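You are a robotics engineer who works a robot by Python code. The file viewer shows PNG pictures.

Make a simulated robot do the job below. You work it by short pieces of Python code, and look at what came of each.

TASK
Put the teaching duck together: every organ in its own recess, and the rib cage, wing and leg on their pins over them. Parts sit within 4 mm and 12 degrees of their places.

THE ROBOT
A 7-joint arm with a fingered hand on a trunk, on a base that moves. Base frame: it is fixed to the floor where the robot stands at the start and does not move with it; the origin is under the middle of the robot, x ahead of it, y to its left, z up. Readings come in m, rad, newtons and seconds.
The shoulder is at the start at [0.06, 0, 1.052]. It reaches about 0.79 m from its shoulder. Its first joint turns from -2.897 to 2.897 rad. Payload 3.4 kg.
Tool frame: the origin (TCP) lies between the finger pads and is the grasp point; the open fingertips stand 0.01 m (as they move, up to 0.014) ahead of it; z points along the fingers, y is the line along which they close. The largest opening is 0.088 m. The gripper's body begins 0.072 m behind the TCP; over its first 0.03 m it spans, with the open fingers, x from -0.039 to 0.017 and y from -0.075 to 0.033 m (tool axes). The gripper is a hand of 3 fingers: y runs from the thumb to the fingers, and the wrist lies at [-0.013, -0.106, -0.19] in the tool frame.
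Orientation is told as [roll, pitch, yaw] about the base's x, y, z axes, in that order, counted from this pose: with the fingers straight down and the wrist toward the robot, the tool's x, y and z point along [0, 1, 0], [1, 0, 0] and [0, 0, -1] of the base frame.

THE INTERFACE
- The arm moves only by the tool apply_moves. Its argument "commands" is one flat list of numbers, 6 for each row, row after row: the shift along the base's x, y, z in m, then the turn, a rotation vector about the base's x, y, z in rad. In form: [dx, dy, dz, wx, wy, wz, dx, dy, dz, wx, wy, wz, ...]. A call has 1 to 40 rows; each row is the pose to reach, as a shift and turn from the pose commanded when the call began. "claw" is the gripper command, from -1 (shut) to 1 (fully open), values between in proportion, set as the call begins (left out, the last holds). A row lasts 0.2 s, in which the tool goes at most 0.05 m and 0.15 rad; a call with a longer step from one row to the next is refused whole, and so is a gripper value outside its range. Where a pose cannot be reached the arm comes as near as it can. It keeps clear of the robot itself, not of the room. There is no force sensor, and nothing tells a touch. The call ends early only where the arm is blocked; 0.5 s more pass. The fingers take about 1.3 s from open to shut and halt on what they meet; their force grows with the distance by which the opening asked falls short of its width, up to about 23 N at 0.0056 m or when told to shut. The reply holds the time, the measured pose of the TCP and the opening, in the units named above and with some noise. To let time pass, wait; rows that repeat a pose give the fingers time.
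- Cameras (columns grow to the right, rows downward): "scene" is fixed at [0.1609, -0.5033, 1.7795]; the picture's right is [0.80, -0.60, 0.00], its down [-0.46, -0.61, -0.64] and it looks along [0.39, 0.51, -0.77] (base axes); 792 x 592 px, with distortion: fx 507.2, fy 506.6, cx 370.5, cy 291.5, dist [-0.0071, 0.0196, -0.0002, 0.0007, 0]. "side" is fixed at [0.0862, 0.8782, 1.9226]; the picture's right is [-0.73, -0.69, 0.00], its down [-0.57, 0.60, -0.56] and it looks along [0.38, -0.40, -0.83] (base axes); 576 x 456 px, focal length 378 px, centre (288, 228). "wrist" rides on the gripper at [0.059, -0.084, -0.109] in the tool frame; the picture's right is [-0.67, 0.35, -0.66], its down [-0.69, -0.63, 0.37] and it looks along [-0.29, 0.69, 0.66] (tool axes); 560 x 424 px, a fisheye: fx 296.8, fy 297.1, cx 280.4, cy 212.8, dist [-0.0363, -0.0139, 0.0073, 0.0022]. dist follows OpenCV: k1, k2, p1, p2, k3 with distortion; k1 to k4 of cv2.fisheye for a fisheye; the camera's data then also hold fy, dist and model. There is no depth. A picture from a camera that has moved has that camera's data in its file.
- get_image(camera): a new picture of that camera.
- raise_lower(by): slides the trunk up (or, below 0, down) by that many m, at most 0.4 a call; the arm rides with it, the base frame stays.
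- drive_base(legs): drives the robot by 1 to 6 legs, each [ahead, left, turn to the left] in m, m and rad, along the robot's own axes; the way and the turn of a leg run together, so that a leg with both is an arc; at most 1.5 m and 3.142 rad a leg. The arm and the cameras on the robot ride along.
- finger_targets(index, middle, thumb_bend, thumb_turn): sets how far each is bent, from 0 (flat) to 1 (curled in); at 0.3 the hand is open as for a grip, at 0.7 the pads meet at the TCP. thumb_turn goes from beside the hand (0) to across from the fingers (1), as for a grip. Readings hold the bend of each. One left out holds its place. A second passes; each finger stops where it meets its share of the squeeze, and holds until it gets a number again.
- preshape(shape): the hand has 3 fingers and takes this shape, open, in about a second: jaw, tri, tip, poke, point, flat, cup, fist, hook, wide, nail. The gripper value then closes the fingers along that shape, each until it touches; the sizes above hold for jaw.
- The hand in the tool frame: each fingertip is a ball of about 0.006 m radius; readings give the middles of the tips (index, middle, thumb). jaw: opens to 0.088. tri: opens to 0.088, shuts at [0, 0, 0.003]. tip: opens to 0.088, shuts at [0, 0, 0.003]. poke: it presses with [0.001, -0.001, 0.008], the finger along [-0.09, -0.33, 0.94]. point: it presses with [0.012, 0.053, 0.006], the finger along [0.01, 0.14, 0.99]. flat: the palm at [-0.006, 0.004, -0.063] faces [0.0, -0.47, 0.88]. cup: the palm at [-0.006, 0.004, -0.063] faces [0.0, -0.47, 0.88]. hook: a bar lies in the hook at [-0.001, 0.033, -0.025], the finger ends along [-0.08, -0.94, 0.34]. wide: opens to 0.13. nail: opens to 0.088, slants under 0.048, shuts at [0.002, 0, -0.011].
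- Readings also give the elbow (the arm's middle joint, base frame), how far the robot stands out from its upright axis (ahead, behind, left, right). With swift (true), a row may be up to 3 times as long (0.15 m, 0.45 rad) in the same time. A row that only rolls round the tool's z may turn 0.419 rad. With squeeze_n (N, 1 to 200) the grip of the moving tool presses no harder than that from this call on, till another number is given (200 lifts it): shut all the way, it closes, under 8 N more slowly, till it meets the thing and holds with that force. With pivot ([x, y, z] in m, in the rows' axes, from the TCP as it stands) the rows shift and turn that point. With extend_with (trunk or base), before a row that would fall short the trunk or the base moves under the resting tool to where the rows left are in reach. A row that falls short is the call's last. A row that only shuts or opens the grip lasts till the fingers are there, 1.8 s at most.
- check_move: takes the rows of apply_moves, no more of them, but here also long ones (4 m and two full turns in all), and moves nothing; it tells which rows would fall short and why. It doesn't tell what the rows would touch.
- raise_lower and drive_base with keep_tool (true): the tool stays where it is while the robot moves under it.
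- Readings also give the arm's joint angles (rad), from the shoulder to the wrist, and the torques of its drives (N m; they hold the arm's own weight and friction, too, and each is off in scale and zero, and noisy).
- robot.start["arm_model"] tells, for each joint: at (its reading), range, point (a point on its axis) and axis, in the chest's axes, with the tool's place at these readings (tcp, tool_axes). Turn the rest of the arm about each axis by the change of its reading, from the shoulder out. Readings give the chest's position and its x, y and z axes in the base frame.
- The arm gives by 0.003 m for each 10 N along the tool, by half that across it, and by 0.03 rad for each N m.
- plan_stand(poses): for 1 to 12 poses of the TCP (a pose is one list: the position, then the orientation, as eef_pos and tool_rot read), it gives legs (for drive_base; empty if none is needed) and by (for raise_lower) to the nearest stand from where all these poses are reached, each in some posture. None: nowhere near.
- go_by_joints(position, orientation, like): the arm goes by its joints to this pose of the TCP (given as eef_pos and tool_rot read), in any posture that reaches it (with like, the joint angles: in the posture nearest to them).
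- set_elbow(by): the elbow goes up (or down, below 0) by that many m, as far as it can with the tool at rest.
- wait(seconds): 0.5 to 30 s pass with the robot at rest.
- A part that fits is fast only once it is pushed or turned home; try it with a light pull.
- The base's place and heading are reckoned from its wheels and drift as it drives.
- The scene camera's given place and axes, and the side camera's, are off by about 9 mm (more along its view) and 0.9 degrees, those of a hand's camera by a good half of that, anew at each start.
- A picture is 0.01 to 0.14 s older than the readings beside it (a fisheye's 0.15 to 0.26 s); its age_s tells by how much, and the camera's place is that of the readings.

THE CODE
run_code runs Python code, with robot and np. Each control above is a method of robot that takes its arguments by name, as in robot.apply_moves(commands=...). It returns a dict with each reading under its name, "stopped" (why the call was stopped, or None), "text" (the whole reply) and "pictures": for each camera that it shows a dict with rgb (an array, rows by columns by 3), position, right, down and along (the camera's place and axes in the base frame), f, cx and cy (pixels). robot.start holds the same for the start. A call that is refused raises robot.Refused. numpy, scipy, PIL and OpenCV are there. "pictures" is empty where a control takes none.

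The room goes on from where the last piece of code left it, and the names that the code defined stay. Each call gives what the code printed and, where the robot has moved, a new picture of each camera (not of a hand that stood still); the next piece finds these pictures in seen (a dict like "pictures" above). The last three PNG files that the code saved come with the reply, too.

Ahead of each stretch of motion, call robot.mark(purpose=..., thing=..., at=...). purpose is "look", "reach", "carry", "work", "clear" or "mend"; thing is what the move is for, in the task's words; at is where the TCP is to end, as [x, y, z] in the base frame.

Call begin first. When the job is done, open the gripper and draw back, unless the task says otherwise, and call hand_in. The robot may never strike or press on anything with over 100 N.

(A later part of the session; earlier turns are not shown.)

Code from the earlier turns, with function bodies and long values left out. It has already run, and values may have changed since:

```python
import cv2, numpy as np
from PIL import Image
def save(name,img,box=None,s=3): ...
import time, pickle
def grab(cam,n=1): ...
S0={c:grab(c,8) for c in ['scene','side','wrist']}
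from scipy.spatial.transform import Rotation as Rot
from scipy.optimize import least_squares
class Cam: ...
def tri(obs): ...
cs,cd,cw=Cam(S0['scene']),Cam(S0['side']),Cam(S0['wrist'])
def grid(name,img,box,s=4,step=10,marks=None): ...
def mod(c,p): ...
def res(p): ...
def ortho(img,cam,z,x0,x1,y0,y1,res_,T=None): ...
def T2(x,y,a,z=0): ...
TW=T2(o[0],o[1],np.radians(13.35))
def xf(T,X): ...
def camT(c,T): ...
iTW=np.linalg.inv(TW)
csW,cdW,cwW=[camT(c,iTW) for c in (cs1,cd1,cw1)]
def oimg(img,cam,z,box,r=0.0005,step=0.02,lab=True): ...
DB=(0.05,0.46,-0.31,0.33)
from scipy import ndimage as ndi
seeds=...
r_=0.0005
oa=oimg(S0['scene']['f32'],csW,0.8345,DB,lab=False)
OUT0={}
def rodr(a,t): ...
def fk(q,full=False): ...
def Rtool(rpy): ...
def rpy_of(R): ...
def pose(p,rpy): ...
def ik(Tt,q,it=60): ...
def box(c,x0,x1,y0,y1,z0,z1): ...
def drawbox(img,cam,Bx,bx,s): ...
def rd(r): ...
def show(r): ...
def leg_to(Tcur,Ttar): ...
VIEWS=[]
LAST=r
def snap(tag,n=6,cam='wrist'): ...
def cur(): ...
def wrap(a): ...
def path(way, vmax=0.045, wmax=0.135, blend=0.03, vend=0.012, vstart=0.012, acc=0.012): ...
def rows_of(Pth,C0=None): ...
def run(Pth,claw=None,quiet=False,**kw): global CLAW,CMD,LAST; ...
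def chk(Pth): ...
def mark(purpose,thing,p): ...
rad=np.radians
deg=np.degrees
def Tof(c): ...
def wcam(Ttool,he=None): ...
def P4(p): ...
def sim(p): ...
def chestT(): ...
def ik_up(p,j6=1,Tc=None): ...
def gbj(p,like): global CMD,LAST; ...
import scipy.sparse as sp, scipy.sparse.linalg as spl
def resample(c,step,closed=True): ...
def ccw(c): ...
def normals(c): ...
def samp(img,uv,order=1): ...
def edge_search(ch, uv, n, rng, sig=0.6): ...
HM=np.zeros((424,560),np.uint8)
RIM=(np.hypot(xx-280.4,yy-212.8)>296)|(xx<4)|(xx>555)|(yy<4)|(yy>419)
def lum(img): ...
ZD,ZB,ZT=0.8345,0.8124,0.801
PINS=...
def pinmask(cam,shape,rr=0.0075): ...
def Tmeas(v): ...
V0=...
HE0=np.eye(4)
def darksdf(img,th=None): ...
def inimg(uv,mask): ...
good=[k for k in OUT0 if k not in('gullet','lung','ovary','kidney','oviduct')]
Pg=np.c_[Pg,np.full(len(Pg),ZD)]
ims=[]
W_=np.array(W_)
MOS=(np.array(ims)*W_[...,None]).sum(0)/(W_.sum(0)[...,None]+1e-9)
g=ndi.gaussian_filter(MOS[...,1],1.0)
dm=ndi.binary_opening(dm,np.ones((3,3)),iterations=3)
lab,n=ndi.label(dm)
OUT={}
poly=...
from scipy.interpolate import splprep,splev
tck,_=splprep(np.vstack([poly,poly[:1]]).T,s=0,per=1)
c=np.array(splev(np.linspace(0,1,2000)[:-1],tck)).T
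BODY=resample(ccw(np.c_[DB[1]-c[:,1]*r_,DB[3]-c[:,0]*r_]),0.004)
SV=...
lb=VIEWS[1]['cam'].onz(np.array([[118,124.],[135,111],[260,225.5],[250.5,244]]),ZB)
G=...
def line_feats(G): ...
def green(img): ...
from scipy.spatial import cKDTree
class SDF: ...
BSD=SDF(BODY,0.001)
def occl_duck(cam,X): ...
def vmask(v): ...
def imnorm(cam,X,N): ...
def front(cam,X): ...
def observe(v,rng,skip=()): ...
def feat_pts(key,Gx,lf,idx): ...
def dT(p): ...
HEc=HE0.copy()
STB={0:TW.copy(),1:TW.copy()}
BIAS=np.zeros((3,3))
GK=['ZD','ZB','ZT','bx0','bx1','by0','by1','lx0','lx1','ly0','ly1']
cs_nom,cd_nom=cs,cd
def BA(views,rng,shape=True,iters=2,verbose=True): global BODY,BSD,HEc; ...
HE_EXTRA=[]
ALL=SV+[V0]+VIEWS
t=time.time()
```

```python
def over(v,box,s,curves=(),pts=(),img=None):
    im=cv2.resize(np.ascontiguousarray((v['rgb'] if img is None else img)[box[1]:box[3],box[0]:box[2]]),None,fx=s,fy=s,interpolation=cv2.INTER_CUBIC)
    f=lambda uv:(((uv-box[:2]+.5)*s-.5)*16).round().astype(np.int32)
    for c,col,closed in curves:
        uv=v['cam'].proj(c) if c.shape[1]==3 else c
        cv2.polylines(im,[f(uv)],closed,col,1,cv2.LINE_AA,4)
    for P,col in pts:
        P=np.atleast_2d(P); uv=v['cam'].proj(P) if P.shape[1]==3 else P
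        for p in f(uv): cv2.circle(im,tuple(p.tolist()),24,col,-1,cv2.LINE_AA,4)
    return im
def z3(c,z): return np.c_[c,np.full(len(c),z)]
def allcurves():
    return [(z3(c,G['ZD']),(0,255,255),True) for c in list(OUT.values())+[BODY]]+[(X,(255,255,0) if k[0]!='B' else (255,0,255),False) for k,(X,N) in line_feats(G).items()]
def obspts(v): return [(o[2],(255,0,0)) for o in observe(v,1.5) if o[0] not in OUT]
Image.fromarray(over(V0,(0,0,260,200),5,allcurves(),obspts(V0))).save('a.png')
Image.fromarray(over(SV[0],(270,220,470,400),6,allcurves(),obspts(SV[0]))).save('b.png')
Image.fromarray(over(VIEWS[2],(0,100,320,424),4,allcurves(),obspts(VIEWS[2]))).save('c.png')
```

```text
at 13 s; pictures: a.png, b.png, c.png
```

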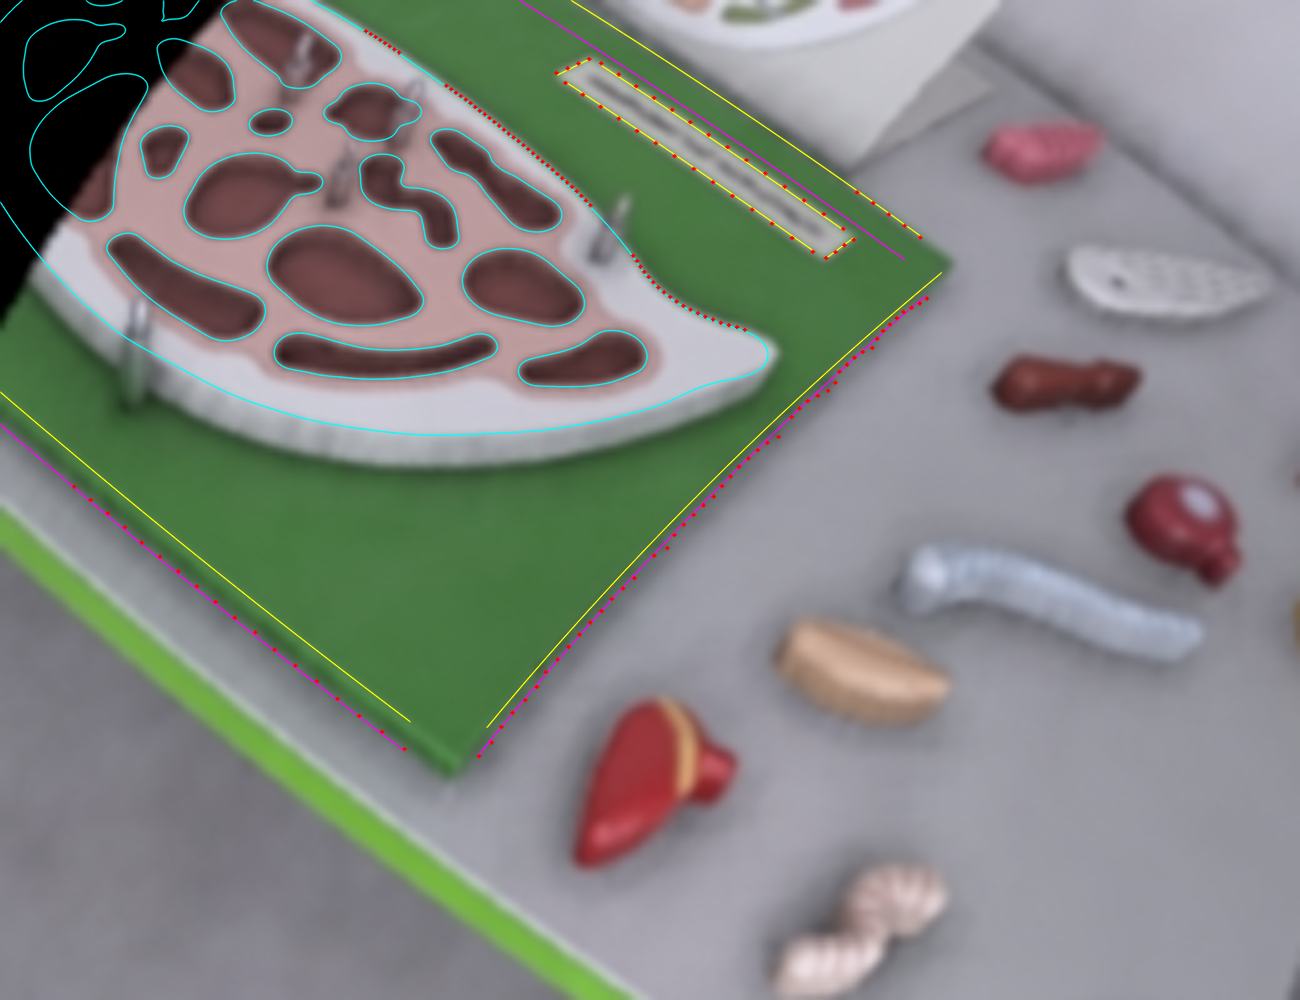

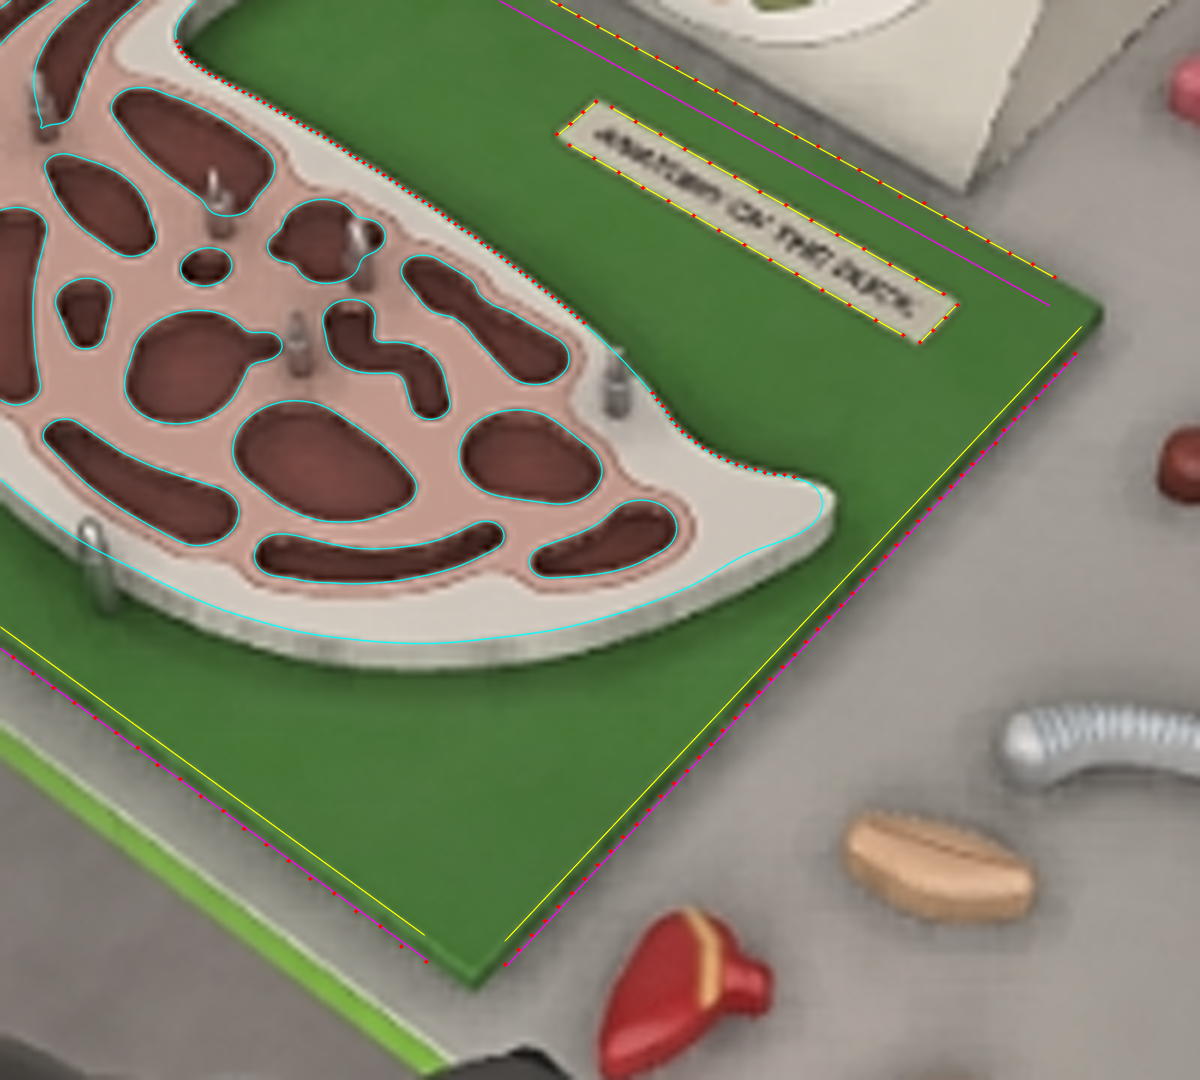

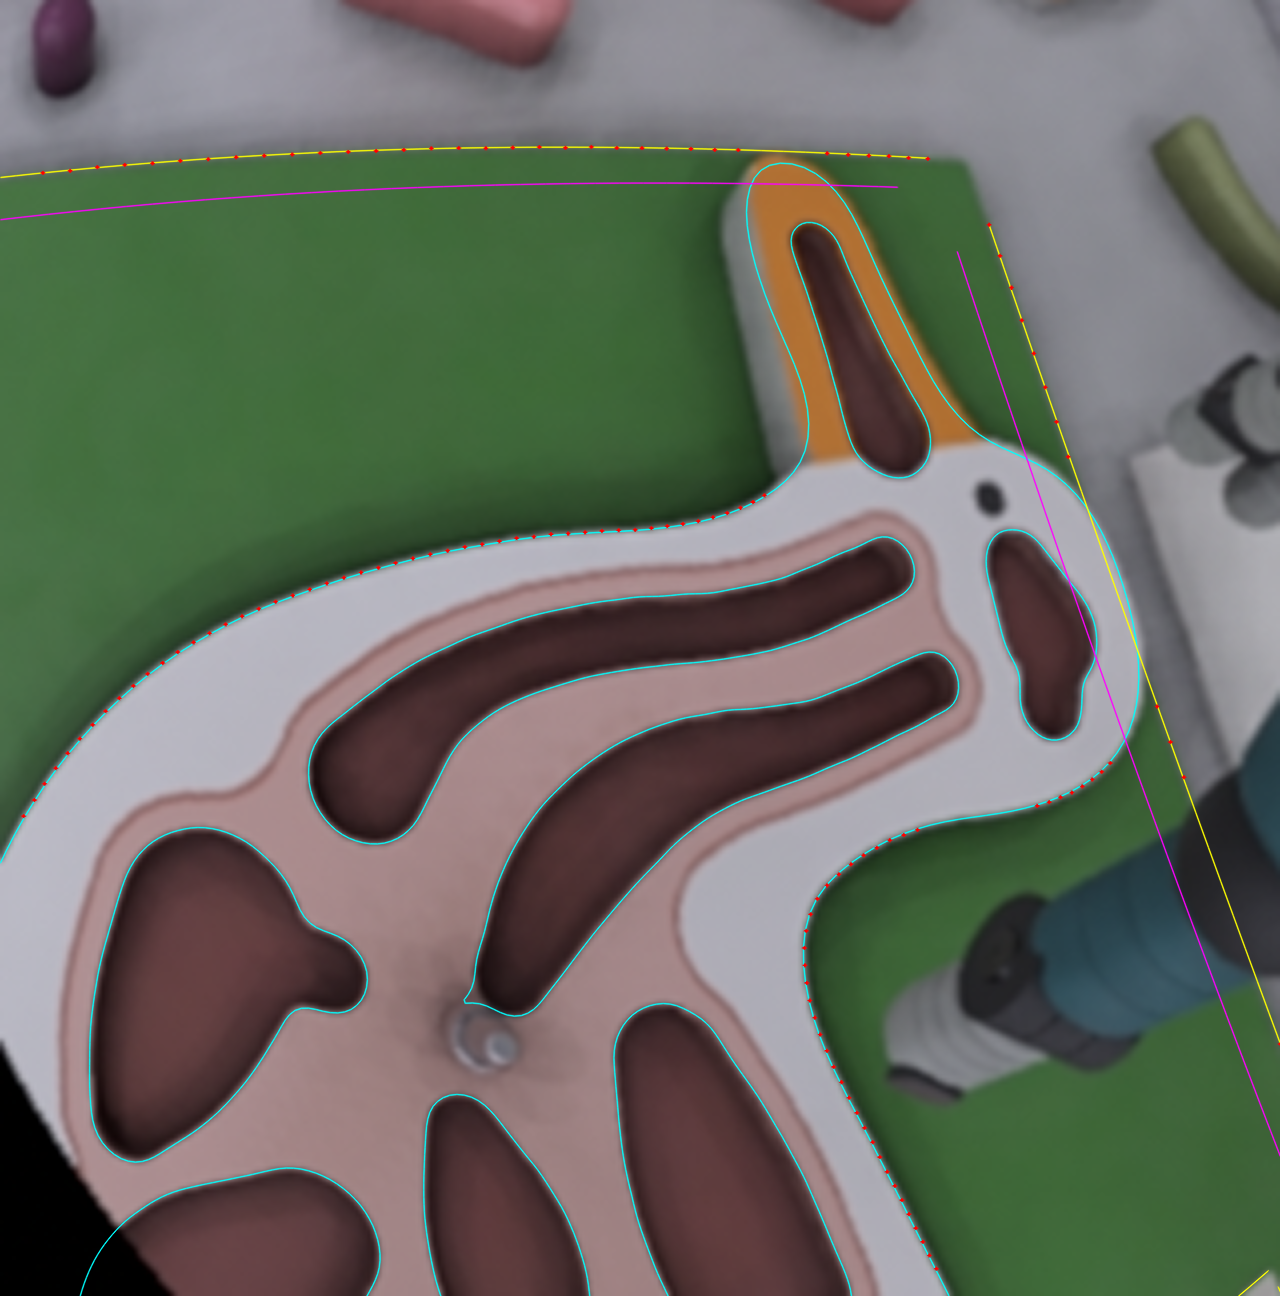

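```python
G['ZL']=G['ZB']+0.0005; G['ZT']=G['ZB']-0.010; GK=GK[:11]+['ZL']
def line_feats(G):
    F={}
    def ln(a,b,z,n): 
        t=np.linspace(0.04,0.96,n)[:,None]; return np.c_[np.array(a)*(1-t)+np.array(b)*t,np.full(n,z)]
    for nm,pre,z,n in (('b','b',G['ZB'],50),('B','b',G['ZT'],50),('l','l',G['ZL'],14)):
        x0,x1,y0,y1=[G[pre+s] for s in('x0','x1','y0','y1')]
        F[nm+'f']=(ln((x0,y0),(x0,y1),z,n),(-1,0,0)); F[nm+'k']=(ln((x1,y0),(x1,y1),z,n),(1,0,0))
        F[nm+'r']=(ln((x0,y0),(x1,y0),z,n if nm!='l' else 4),(0,-1,0)); F[nm+'l']=(ln((x0,y1),(x1,y1),z,n if nm!='l' else 4),(0,1,0))
    return F
def observe(v,rng,skip=()):
    cam=v['cam']; mk=vmask(v); O=[]
    if 'L' not in v: v['L']=lum(v['img']); v['Gr']=-green(v['img'])
    def add(key,X,N,ch,thr,vis=None,w=1):
        uv,n,sc=imnorm(cam,X,N); ok=inimg(uv,mk)&front(cam,X)
        if vis is not None: ok&=vis
        if ok.sum()<2: return
        i=np.where(ok)[0]; t,g=edge_search(ch,uv[i],n[i],rng); k=g>thr
        if k.sum(): O.append((key,i[k],(uv[i]+n[i]*t[:,None])[k],n[i][k],w))
    for k,c in OUT.items():
        if k in skip: continue
        add(k,np.c_[c,np.full(len(c),G['ZD'])],np.c_[normals(c),np.zeros(len(c))],v['L'],8)
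    c=BODY; N=normals(c); far=((cam.C[:2]-c)*N).sum(1)/(cam.C[2]-G['ZD'])<-0.03
    add('BODY',np.c_[c,np.full(len(c),G['ZD'])],np.c_[N,np.zeros(len(c))],-v['L'],12,far&(c[:,1]<0.195)&(c[:,1]>-0.27)&((c[:,0]<0.40)))
    for k,(X,N) in line_feats(G).items():
        N=np.tile(N,(len(X),1)).astype(float); facing=((cam.C-X)*N).sum(1)>0; vis=~occl_duck(cam,X)
        if k[0]=='l': add(k,X,N,-v['L'],10,vis)
        else:
            vis&=(facing if k[0]=='B' else ~facing)
            if k[1]=='f' and v.get('stand',0)>0 and not v.get('front',False): continue
            add(k,X,N,v['Gr'],3,vis,0.6)
    return O
for k in OUT: OUT[k]=resample(ndi.gaussian_filter1d(OUT[k],0.7,axis=0,mode='wrap'),0.0015)
for rng in (3,2,1.5,1.5): BA(ALL,rng,verbose=False)
BA(ALL,1.5)
def pincrops(curves=None,views=None,px=170):
    rows=[]
    for v in (views or [SV[0],SV[1],V0,VIEWS[1],VIEWS[2],VIEWS[3]]):
        row=[]
        for k,p in PINS.items():
            X=np.array([p[0],p[1],G['ZD']+0.018]); c=v['cam']; d=X-c.C; dist=np.linalg.norm(d); d/=dist
            rt=np.cross(d,[0,0,1.]); rt/=np.linalg.norm(rt); up=np.cross(rt,d)
            a=np.linspace(-0.028,0.028,px); Gd=X+rt*a[None,:,None]-up*a[:,None,None]; uv=c.proj(Gd).astype(np.float32)
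            im=cv2.remap(v['rgb'],uv[...,0],uv[...,1],cv2.INTER_CUBIC)
            if curves:
                for cv_ in curves(k):
                    q=cv_-c.C; q=q/(q@d)[:,None]*dist; pp=np.c_[q@rt,-q@up]/0.056*(px-1)+(px-1)/2
                    cv2.polylines(im,[(pp*16).astype(np.int32)],False,(0,255,255),1,cv2.LINE_AA,4)
            row.append(im)
        rows.append(np.hstack(row))
    return np.vstack(rows)
Image.fromarray(pincrops(px=200)).save('a.png')
```

```text
[('scene', 2648, 0.054), ('side', 2669, 0.073), ('start', 1147, 0.056), ('R1 high', 859, 0.056), ('lookA', 860, 0.033), ('lookC', 1037, 0.036), ('lookB', 2127, 0.04)]
{'ZD': np.float64(0.8312), 'ZB': np.float64(0.8124), 'ZT': np.float64(0.8025), 'bx0': np.float64(0.0269), 'bx1': np.float64(0.4423), 'by0': np.float64(-0.3065), 'by1': np.float64(0.3065), 'lx0': np.float64(0.3742), 'lx1': np.float64(0.404), 'ly0': np.float64(-0.2579), 'ly1': np.float64(-0.0594), 'ZL': np.float64(0.8135)}
HE t [ 0.0633 -0.0837 -0.1071] rot(tool) [ 0.0106 -0.0044 -0.0096] bias [[-0.3, 0.27, -0.01], [-0.09, 0.08, -0.0], [-0.16, 0.1, -0.01]]
sd HE t [0.0016 0.0014 0.0033] rot [0.0018 0.0012 0.0017]
stand 0 [-0.0007 -0.0007] 0.0029396891099768077
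stand 1 [ 0.0037 -0.002 ] -0.0020285903416618245
at 13 s; pictures: a.png
```

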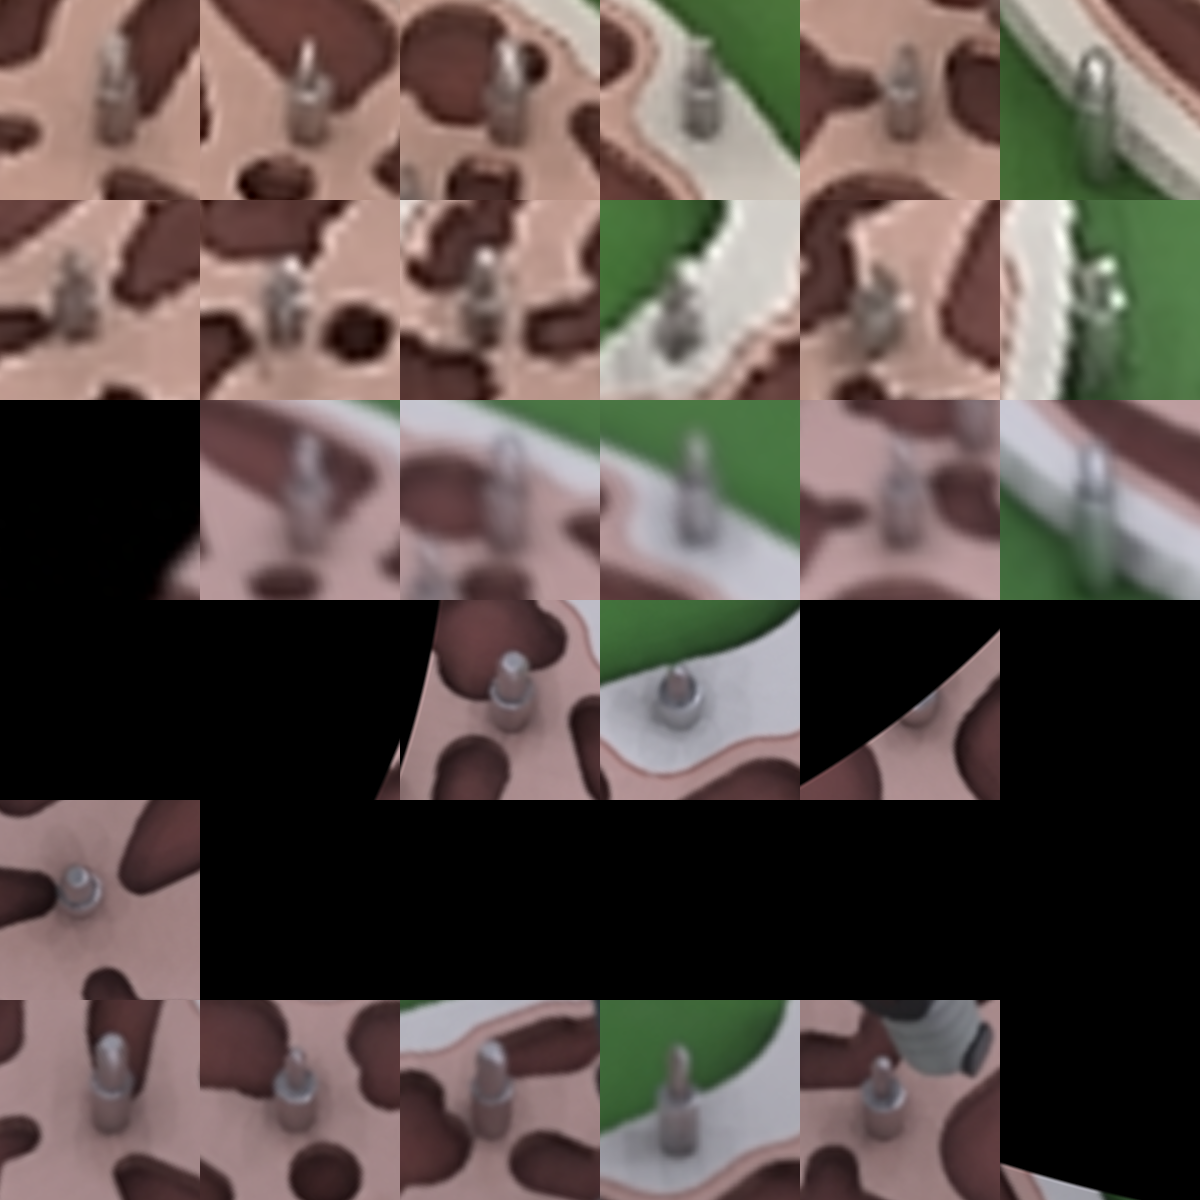

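```python
def vcrop(v,X,half=0.04,px=240,curves=(),img=None,pts=()):
    c=v['cam']; X=np.array(X,float); d=X-c.C; dist=np.linalg.norm(d); d/=dist
    rt=np.cross(d,[0,0,1.]); rt/=np.linalg.norm(rt); up=np.cross(rt,d)
    a=np.linspace(-half,half,px); Gd=X+rt*a[None,:,None]-up*a[:,None,None]; uv=c.proj(Gd).astype(np.float32)
    im=cv2.remap(v['rgb'] if img is None else img,uv[...,0],uv[...,1],cv2.INTER_CUBIC)
    def f(P):
        q=P-c.C if P.shape[1]==3 else c.ray(P); q=q/(q@d)[:,None]*dist; return ((np.c_[q@rt,-q@up]/(2*half)*(px-1)+(px-1)/2)*16).round().astype(np.int32)
    for cv_,col,cl in curves: cv2.polylines(im,[f(cv_)],cl,col,1,cv2.LINE_AA,4)
    for P,col in pts:
        for p in f(np.atleast_2d(P)): cv2.circle(im,tuple(p.tolist()),16,col,-1,cv2.LINE_AA,4)
    return im
def sheet(ims,n):
    h,w=ims[0].shape[:2]; ims=list(ims)+[np.zeros((h,w,3),np.uint8)]*(-len(ims)%n)
    return np.vstack([np.hstack(ims[i:i+n]) for i in range(0,len(ims),n)])
def put(name,im): Image.fromarray(im).save(name)
POS={'heart':(0.07,-0.367),'oviduct':(0.066,-0.466),'egg':(0.06,-0.597),'provent':(0.168,-0.41),'trachea':(0.27,-0.46),'kidney':(0.414,-0.40),'gizzard':(0.381,-0.493),'ovary':(0.395,-0.596),'lung':(0.607,-0.283),'gullet':(0.565,-0.56),'brain':(0.603,0.585),'caecum':(0.578,0.29),'duodenum':(0.42,0.588),'gall':(0.402,0.483),'cloaca':(0.419,0.389),'gut':(0.303,0.506),'tongue':(0.273,0.361),'spleen':(0.153,0.348),'liver':(0.115,0.442)}
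ims=[vcrop(VIEWS[2],[*POS[k],0.815],0.045,320) for k in ['spleen','tongue','cloaca','gut','gall','duodenum','caecum']]+[vcrop(VIEWS[1],[*POS['lung'],0.815],0.045,320)]+[vcrop(V0,[*POS[k],0.815],0.045,320) for k in ['heart','oviduct','egg','provent']]
put('a.png',sheet(ims,4))
```

```text
at 13 s; pictures: a.png
```

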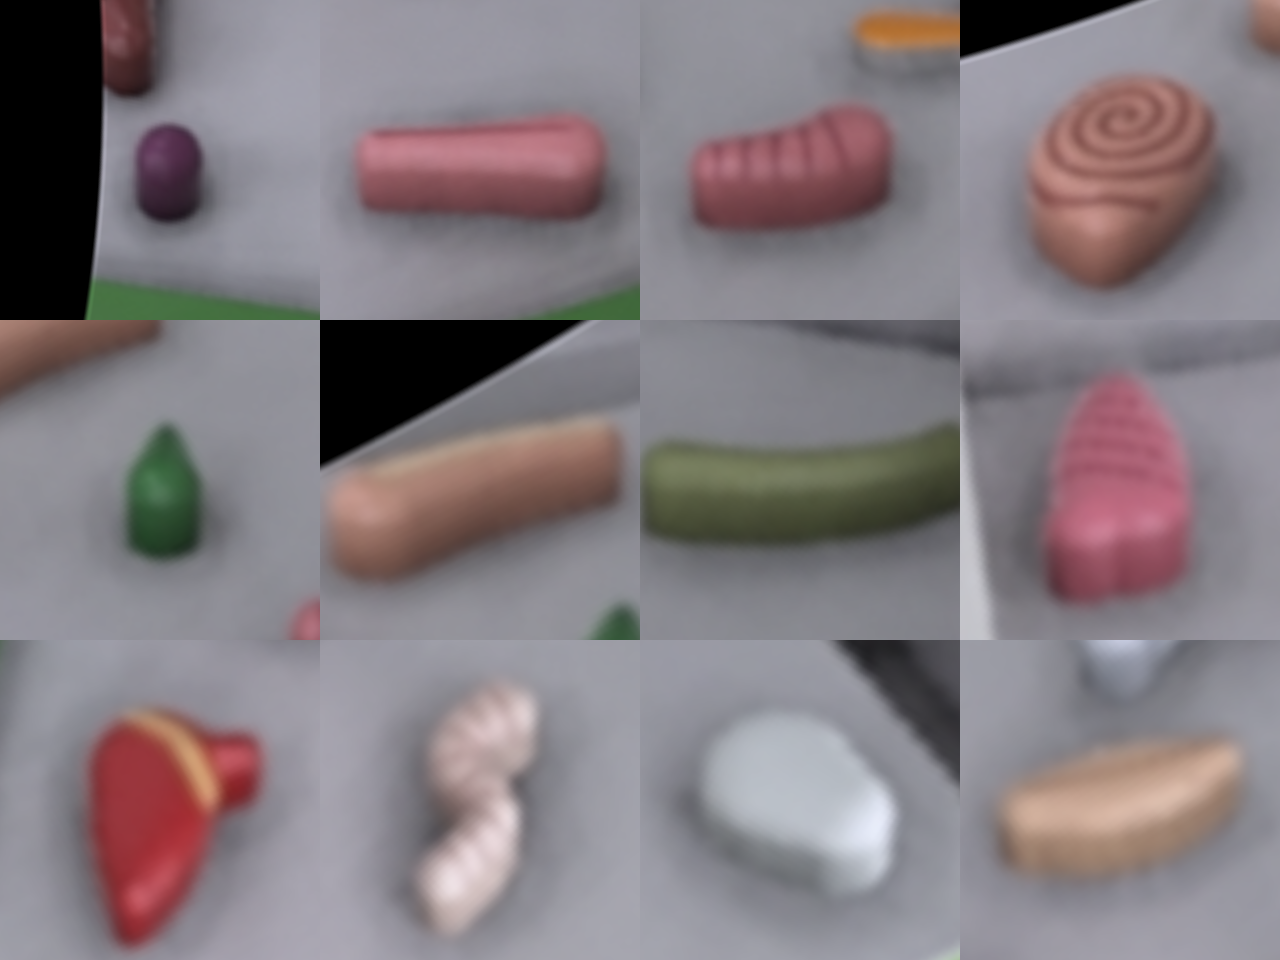

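```python
def centroid(c):
    x,y=c.T; x1,y1=np.roll(x,-1),np.roll(y,-1); a=x*y1-x1*y; return np.array([((x+x1)*a).sum(),((y+y1)*a).sum()])/(3*a.sum())
CEN={};SD={}
def rebuild():
    for k,c in OUT.items(): CEN[k]=centroid(c); SD[k]=SDF(c-CEN[k])
rebuild()
PH=np.linspace(0,np.pi/2,9)[1:]
def levels(sh):
    c,h0,a,b=sh[:4]
    return np.r_[np.linspace(0,h0,9),h0+b*np.sin(PH)], c+np.r_[np.zeros(9),a*(1-np.cos(PH))]
def Fsil(k,T,sh,cam,uv):
    # T: part frame (origin under the centroid, axes as in the duck) -> table frame
    d=cam.ray(uv)@T[:3,:3]; C=(cam.C-T[:3,3])@T[:3,:3]; zs,ins=levels(sh)
    t=(zs-C[2])/np.minimum(d[...,2:3],-0.02); p=C[:2]+d[...,None,:2]*t[...,None]
    return (SD[k](p)+ins).min(-1)
def roi(k,T,sh,cam,pad=6):
    c=OUT[k][::3]-CEN[k]; X=xf(T,np.vstack([z3(c,0),z3(c,sh[1]+sh[3])])); uv=cam.proj(X)
    return np.r_[np.floor(uv.min(0))-pad,np.ceil(uv.max(0))+pad].astype(int),X
def silh(k,T,sh,cam,step=1.5):
    b,_=roi(k,T,sh,cam,3); st=max(0.5,np.sqrt((b[2]-b[0])*(b[3]-b[1]))/90)
    uv=np.stack(np.meshgrid(np.arange(b[0],b[2],st),np.arange(b[1],b[3],st)),-1); F=Fsil(k,T,sh,cam,uv)
    cs_=cv2.findContours((F<0).astype(np.uint8),cv2.RETR_EXTERNAL,cv2.CHAIN_APPROX_NONE)[0]
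    c=max(cs_,key=len)[:,0,:]*st+b[:2]; c=resample(ndi.gaussian_filter1d(c.astype(float),1.0,axis=0,mode='wrap'),step)
    for i in range(2):
        f=Fsil(k,T,sh,cam,c); g=np.stack([(Fsil(k,T,sh,cam,c+e)-Fsil(k,T,sh,cam,c-e)) for e in np.eye(2)*0.5],-1); gn=np.linalg.norm(g,axis=1)+1e-9
        c=c-g/gn[:,None]*np.clip(f/gn,-1,1)[:,None]
    return c,g/gn[:,None],gn
def chroma(img): 
    return np.stack([img[...,0]-img[...,1],(img[...,0]+img[...,1])*0.5-img[...,2]],-1)
GREY={'egg':1,'trachea':1,'oviduct':0.5,'wing':1,'leg':1,'rib':0.6}
def feat(v,k):
    wl=GREY.get(k,0.0); key='F%.1f'%wl
    if key not in v: v[key]=np.concatenate([chroma(v['img']),wl*lum(v['img'])[...,None]],-1)
    return v[key]
def color_edges(Fi,uv,n,rng,sig=0.6):
    ts=np.arange(-rng-3,rng+3.01,0.25); tg=np.c_[-n[:,1],n[:,0]]
    prof=sum(samp(Fi,uv[:,None]+ts[None,:,None]*n[:,None]+a*tg[:,None]) for a in(-0.7,0,0.7))/3
    g=np.linalg.norm(ndi.gaussian_filter1d(prof,sig*4,axis=1,order=1,mode='nearest')*4,axis=-1)
    gm=g*(1-0.15*(ts/rng)**2); gm[:,np.abs(ts)>rng]=-1e9; k=gm.argmax(1); i=np.arange(len(k))
    a,b,c=g[i,k-1],g[i,k],g[i,k+1]; ok=(b>=a-0.02*b)&(b>=c-0.02*b)
    return ts[k]+0.25*np.clip(0.5*(a-c)/np.minimum(a-2*b+c,-1e-9),-1,1),np.where(ok,b,0)
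def pmask(v):
    m=np.zeros(v['img'].shape[:2],bool)
    if v.get('kind',0)==0: m=v.get('hm',HM>0)|RIM
    if 'extra' in v: m=m|v['extra']
    return ndi.binary_dilation(m,iterations=2)
def pobs(k,T,sh,v,rng,mk=None):
    cam=v['cam']; X=T[:3,3][None]+[0,0,0.01]
    if not front(cam,X)[0]: return None
    mk=pmask(v) if mk is None else mk
    b,XX=roi(k,T,sh,cam)
    if inimg(cam.proj(XX),mk).mean()<0.2: return None
    c,n,gn=silh(k,T,sh,cam); ok=inimg(c,mk)
    if ok.sum()<6: return None
    t,g=color_edges(feat(v,k),c[ok],n[ok],rng); kk=g>2.0
    if kk.sum()<6: return None
    return (c[ok]+n[ok]*t[:,None])[kk],gn[ok][kk],np.clip(g[kk]/6,0.3,1)
def Tp(p,z=None): return T2(p[0],p[1],p[2],G['ZT'] if z is None else z)
SH0=np.array([0.0012,0.018,0.008,0.008])
def init_part(k,views):
    best=[];data=[]
    for v in views:
        cam=v['cam']; X=np.array([[*POS[k],G['ZT']+0.012]]); uv0=cam.proj(X)
        if not(front(cam,X)[0] and inimg(uv0,pmask(v))[0]): continue
        R=np.abs(OUT[k]-CEN[k]).max()*1.3+0.015; rp=R*cam.fx/np.linalg.norm(X-cam.C); st=max(1,rp/22)
        uv=np.stack(np.meshgrid(np.arange(-rp,rp,st),np.arange(-rp,rp,st)),-1).reshape(-1,2)+uv0; uv=uv[inimg(uv,pmask(v))]
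        f=samp(feat(v,k),uv); bg=np.median(f,0); d=f-bg; d[:,2]=np.maximum(d[:,2],0); d=np.linalg.norm(d,axis=1); fg=np.clip(d/np.percentile(d,96)*2,0,1)
        data.append((cam,uv,fg,st*np.linalg.norm(X-cam.C)/cam.fx))
    def rs(p): return np.concatenate([(1/(1+np.exp(np.clip(Fsil(k,Tp(p),SH0,cam,uv)/(0.7*s),-30,30)))-fg) for cam,uv,fg,s in data])
    cand=sorted([(np.sum(rs([*POS[k],a])**2),a) for a in np.arange(-np.pi,np.pi,rad(20))])[:5]
    for _,a in cand:
        s=least_squares(rs,[*POS[k],a],x_scale=[.01,.01,.3],diff_step=None,max_nfev=8); best.append((s.cost,s.x))
    best.sort(key=lambda t:t[0]); return best
# occluders in the fixed pictures: card, and the hand at the start
def polymask(sh,P): m=np.zeros(sh[:2],np.uint8); cv2.fillPoly(m,[np.array(P,np.int32)],1); return m>0
SV[0]['extra']=polymask((592,792),[(318,188),(347,87),(476,143),(432,251)])|polymask((592,792),[(330,400),(362,393),(372,401),(389,402),(393,425),(340,450)])
SV[1]['extra']=polymask((456,576),[(162,176),(243,100),(280,167),(215,243)])
PV=SV+[V0]+VIEWS
PART={};t=time.time()
for k in POS:
    b=init_part(k,PV); PART[k]={'p':b[0][1],'sh':SH0.copy()}; print(k,[(round(c,1),round(deg(wrap(x[2])))) for c,x in b])
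print(time.time()-t)
```

```text
heart [(np.float64(311.7), -43), (np.float64(311.7), -43), (np.float64(311.7), -43), (np.float64(420.6), 115), (np.float64(421.2), 107)]
oviduct [(np.float64(273.2), -102), (np.float64(273.2), -102), (np.float64(279.2), 78), (np.float64(279.2), 78), (np.float64(279.3), 78)]
egg [(np.float64(259.2), -82), (np.float64(259.2), -82), (np.float64(259.2), -82), (np.float64(274.4), 99), (np.float64(274.4), 96)]
provent [(np.float64(118.0), -148), (np.float64(118.0), -148), (np.float64(118.0), -148), (np.float64(123.8), 32), (np.float64(123.8), 33)]
trachea [(np.float64(722.3), -67), (np.float64(722.3), -67), (np.float64(723.6), -65), (np.float64(738.7), 116), (np.float64(738.8), 115)]
kidney [(np.float64(450.9), -121), (np.float64(450.9), -121), (np.float64(450.9), -121), (np.float64(459.3), 59), (np.float64(459.3), 59)]
gizzard [(np.float64(88.0), -77), (np.float64(88.0), -77), (np.float64(88.0), -76), (np.float64(138.8), 97), (np.float64(139.3), 85)]
ovary [(np.float64(79.9), -62), (np.float64(85.9), 118), (np.float64(92.3), 31), (np.float64(92.4), 28), (np.float64(92.6), -156)]
lung [(np.float64(35.1), -105), (np.float64(35.1), -105), (np.float64(35.1), -105), (np.float64(59.6), 75), (np.float64(59.6), 75)]
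gullet [(np.float64(184.4), 159), (np.float64(184.4), 159), (np.float64(251.1), -27), (np.float64(251.3), -24), (np.float64(261.4), -17)]
brain [(np.float64(31.3), -63), (np.float64(31.3), -63), (np.float64(31.3), -64), (np.float64(49.7), 109), (np.float64(49.8), 111)]
caecum [(np.float64(47.1), -14), (np.float64(47.1), -14), (np.float64(47.1), -14), (np.float64(106.2), 161), (np.float64(106.3), 163)]
duodenum [(np.float64(133.9), -89), (np.float64(133.9), -89), (np.float64(133.9), -90), (np.float64(155.0), 91), (np.float64(155.0), 91)]
gall [(np.float64(33.0), -172), (np.float64(33.0), -172), (np.float64(42.4), 5), (np.float64(42.4), 8), (np.float64(43.6), -5)]
cloaca [(np.float64(84.6), 3), (np.float64(84.6), 3), (np.float64(84.6), 3), (np.float64(103.2), -179), (np.float64(103.2), -179)]
gut [(np.float64(67.4), -40), (np.float64(67.4), -40), (np.float64(67.4), -40), (np.float64(76.4), 140), (np.float64(76.4), 140)]
tongue [(np.float64(775.5), 66), (np.float64(775.5), 66), (np.float64(788.8), -115), (np.float64(788.8), -115), (np.float64(788.8), -115)]
spleen [(np.float64(17.7), -19), (np.float64(17.8), -3), (np.float64(17.8), 143), (np.float64(17.8), 126), (np.float64(17.8), -36)]
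liver [(np.float64(118.0), 51), (np.float64(118.0), 51), (np.float64(201.6), -139), (np.float64(202.8), -127), (np.float64(204.0), -146)]
84.77593541145325
at 13 s; pictures: none, as the robot has not moved
```

```python
SHP={'m':SH0.copy(),'s':np.array([0.0005,0.004,0.003,0.003])}
def fit_part(k,p,sh,views,rngs=(2.5,1.5),shape=True,zfree=False,ret=False):
    x=np.r_[p[:3],sh,0]; ms={id(v):pmask(v) for v in views}
    for rng in rngs:
        Ob=[(v,pobs(k,Tp(x,G['ZT']+x[7]),x[3:7],v,rng,ms[id(v)])) for v in views]; Ob=[(v,o) for v,o in Ob if o is not None]
        def rs(y):
            T=Tp(y,G['ZT']+y[7]); r=[Fsil(k,T,y[3:7],v['cam'],o[0])/o[1]*o[2]/0.3 for v,o in Ob]
            return np.concatenate(r+[(y[3:7]-(SHP['m'] if shape else sh))/(SHP['s'] if shape else 1e-5),[y[7]/(0.003 if zfree else 1e-5)]])
        sc=np.array([1e-3,1e-3,3e-2,1e-3,1e-3,1e-3,1e-3,1e-3])
        def jac(y): 
            r0=rs(y); return np.array([(rs(y+np.eye(8)[j]*sc[j]*0.05)-r0)/(sc[j]*0.05) for j in range(8)]).T
        for it in range(4):
            r=rs(x); Jm=jac(x); w=1/np.sqrt(1+(r/1.5)**2); w[-5:]=1
            x=x-np.linalg.lstsq(Jm*w[:,None]*sc,r*w,rcond=None)[0]*sc; x[5:7]=np.maximum(x[5:7],0.002)
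    r=rs(x)[:-5]*0.3
    return x,float(np.mean(np.minimum(np.abs(r),1))),len(r)
t=time.time()
for k in POS:
    p=PART[k]['p']; alts=[0,np.pi] if k in('oviduct','egg','provent','trachea','kidney','gut','tongue','gall','duodenum','cloaca') else ([0,np.pi/2,np.pi,-np.pi/2] if k=='ovary' else [0])
    out=[fit_part(k,p+[0,0,a],SH0,PV,(3,2,1.5)) for a in alts]; out.sort(key=lambda o:o[1]); x=out[0][0]
    PART[k].update(p=x[:3],sh=x[3:7])
    print(k,x[:2].round(4),[(round(deg(wrap(o[0][2]))),round(o[1],3),o[2]) for o in out],'sh mm',(x[3:7]*1000).round(1),'H',round((x[4]+x[6])*1000,1))
print(time.time()-t)
def pcrop(k,v,T=None,px=200,half=None,sh=None):
    T=Tp(PART[k]['p']) if T is None else T; sh=PART[k]['sh'] if sh is None else sh
    half=half or np.linalg.norm(OUT[k]-CEN[k],axis=1).max()+0.014
    X=T[:3,3]+[0,0,0.012]
    if not front(v['cam'],X[None])[0]: return np.zeros((px,px,3),np.uint8)
    return vcrop(v,X,half,px,[(silh(k,T,sh,v['cam'])[0],(0,255,255),True)])
Rk=['heart','oviduct','egg','provent','trachea','kidney','gizzard','ovary','lung','gullet']
put('a.png',sheet([pcrop(k,v,px=160) for k in Rk for v in [SV[0],SV[1],V0,VIEWS[0]]],8))
Lk=[k for k in POS if k not in Rk]
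put('b.png',sheet([pcrop(k,v,px=200) for k in Lk for v in [SV[0],SV[1],VIEWS[2]]],6))
```

```text
heart [ 0.0686 -0.3668] [(-42, 0.169, 224)] sh mm [ 1.5 15.9  8.5  3.8] H 19.7
oviduct [ 0.0692 -0.4657] [(-102, 0.265, 216), (81, 0.376, 176)] sh mm [ 1.1 13.3  6.9 10.3] H 23.6
egg [ 0.062  -0.5979] [(-83, 0.236, 172), (92, 0.472, 158)] sh mm [ 1.4 15.6  8.2  7. ] H 22.6
provent [ 0.1686 -0.4106] [(-148, 0.159, 197), (33, 0.44, 181)] sh mm [ 1.3 16.8  9.1  5.4] H 22.2
trachea [ 0.27  -0.457] [(-66, 0.266, 434), (115, 0.511, 265)] sh mm [ 0.6  8.9  5.5 12.3] H 21.2
kidney [ 0.4155 -0.4001] [(-120, 0.239, 244), (63, 0.439, 212)] sh mm [ 1.9 15.   8.   6. ] H 21.0
gizzard [ 0.3824 -0.4959] [(-77, 0.286, 251)] sh mm [ 1.9 14.9  9.5  8.7] H 23.6
ovary [ 0.3981 -0.5967] [(-63, 0.248, 190), (-155, 0.313, 173), (28, 0.317, 175), (119, 0.377, 189)] sh mm [ 1.3 11.7  8.1 10.2] H 21.9
lung [ 0.6095 -0.2836] [(-102, 0.227, 205)] sh mm [ 0.7 11.8  8.7 10.2] H 21.9
gullet [ 0.5727 -0.5606] [(159, 0.188, 269)] sh mm [ 1.2 13.3  9.6 10.3] H 23.6
brain [0.6044 0.5857] [(-62, 0.199, 88)] sh mm [ 1.4 14.5  9.3  7.2] H 21.6
caecum [0.5782 0.2881] [(-13, 0.236, 221)] sh mm [ 0.9 17.9  9.7  5.6] H 23.5
duodenum [0.4157 0.5896] [(-88, 0.301, 139), (93, 0.435, 63)] sh mm [ 0.6  9.5  5.  10.2] H 19.8
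gall [0.4025 0.4819] [(-172, 0.214, 78), (8, 0.387, 68)] sh mm [ 2.2 14.6  7.1  6.9] H 21.6
cloaca [0.418  0.3872] [(3, 0.235, 149), (175, 0.525, 76)] sh mm [ 1.7 15.5  7.9  8.8] H 24.4
gut [0.3036 0.5072] [(-37, 0.249, 160), (142, 0.458, 132)] sh mm [ 0.9 10.6  7.8 10.5] H 21.1
tongue [0.2756 0.3589] [(65, 0.28, 234), (-123, 0.427, 126)] sh mm [ 1.5 12.4  2.   9.4] H 21.9
spleen [0.1555 0.3464] [(6, 0.234, 73)] sh mm [ 2.1 14.7  6.2  9.3] H 24.0
liver [0.1167 0.4406] [(51, 0.198, 118)] sh mm [ 2.  14.1  8.4  6.9] H 21.0
25.64635443687439
at 13 s; pictures: a.png, b.png
```

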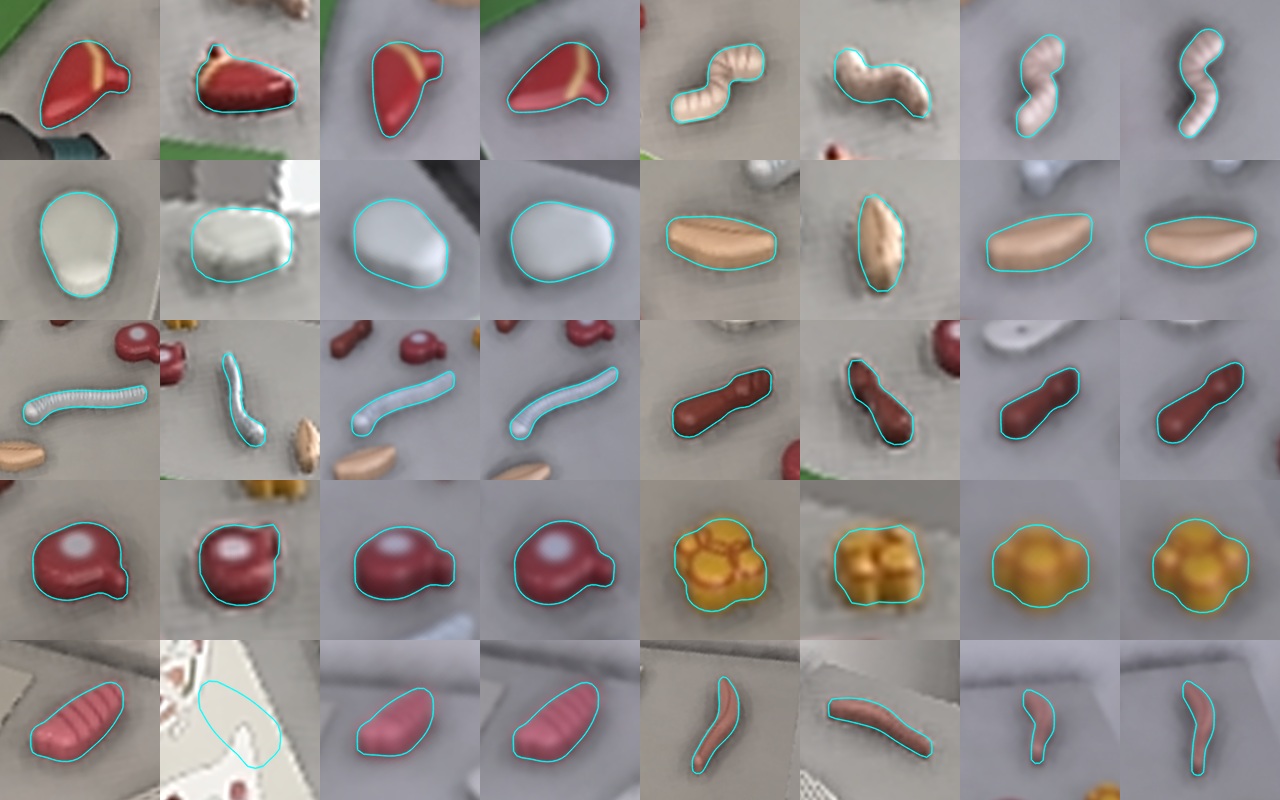

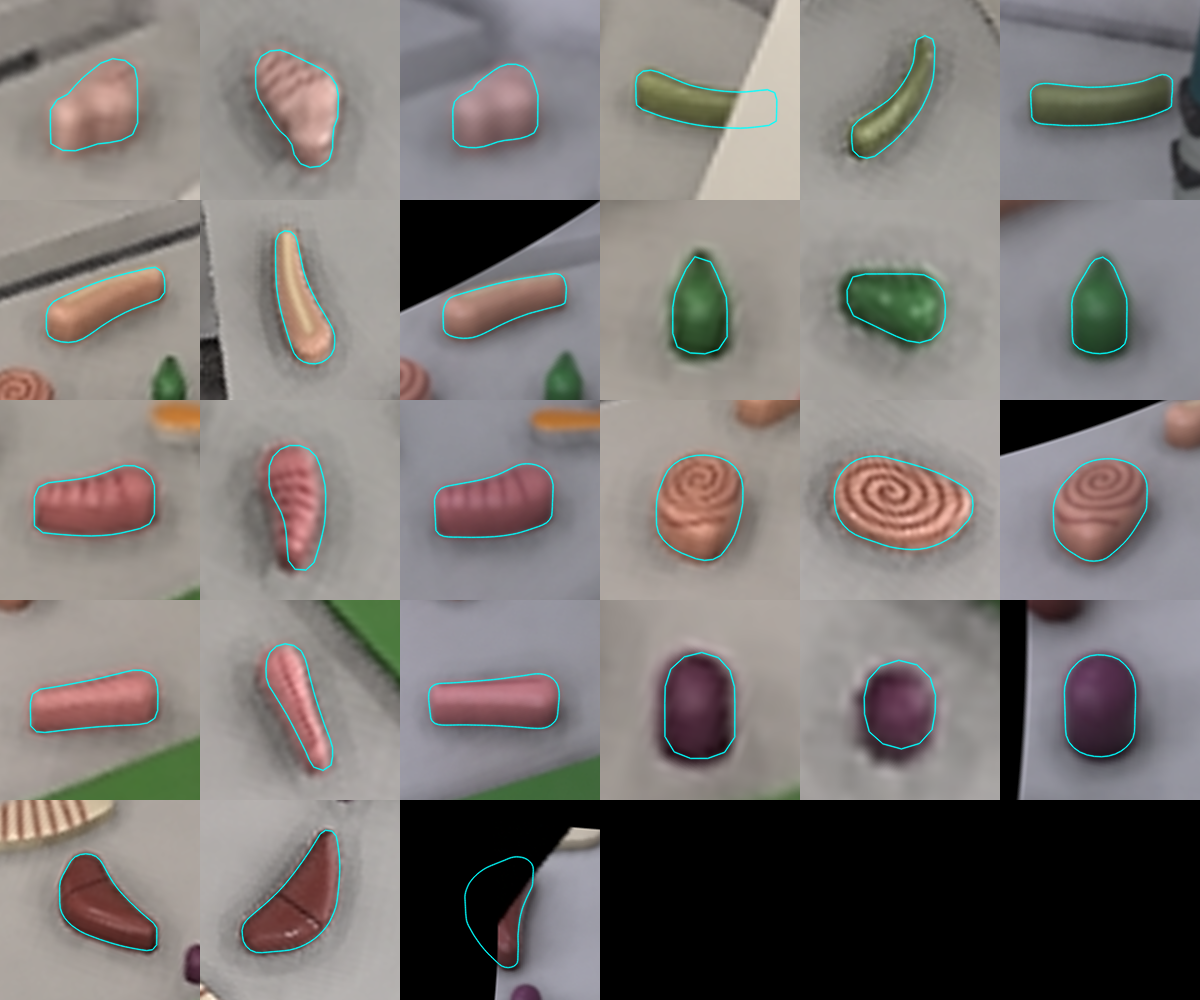

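```python
def toolcam(he=None): return wcam(np.eye(4),HEc if he is None else he)
def ball(cam,X,r=0.006):
    d=X-cam.C; d/=np.linalg.norm(d); a=np.cross(d,[0,0,1.]); a/=np.linalg.norm(a); b=np.cross(d,a); t=np.linspace(0,2*np.pi,24)[:,None]
    return X+r*(a*np.cos(t)+b*np.sin(t))
tc=toolcam(); ft=np.array(LAST['fingertips'])
cur_=[(tc.proj(ball(tc,x)),(255,255,0),True) for x in ft]+[(toolcam(HE0).proj(ball(tc,x)),(255,0,0),True) for x in ft]
a=np.hstack([over(VIEWS[1],(280,170,360,250),8,cur_),over(VIEWS[2],(210,310,290,390),8,cur_)])
b=np.hstack([over(VIEWS[0],(280,170,360,250),8),over(V0,(210,310,290,390),8)])
put('a.png',np.vstack([a,b]))
def enh(v): return np.clip((v['img']-20)*2.6,0,255).astype(np.uint8)
ims=[]
for k,v in [('gut',SV[0]),('liver',SV[0]),('lung',VIEWS[3]),('egg',VIEWS[3]),('tongue',VIEWS[2]),('brain',VIEWS[2]),('gut',V0),('lung',VIEWS[2])]:
    ims.append(vcrop(v,[*CEN[k],G['ZD']],0.045,320,img=enh(v),curves=[(z3(OUT[k],G['ZD']-0.01)[::1],(0,255,255),True)] if len(ims)%2==5 else []))
put('b.png',sheet(ims,4))
```

```text
at 13 s; pictures: a.png, b.png
```

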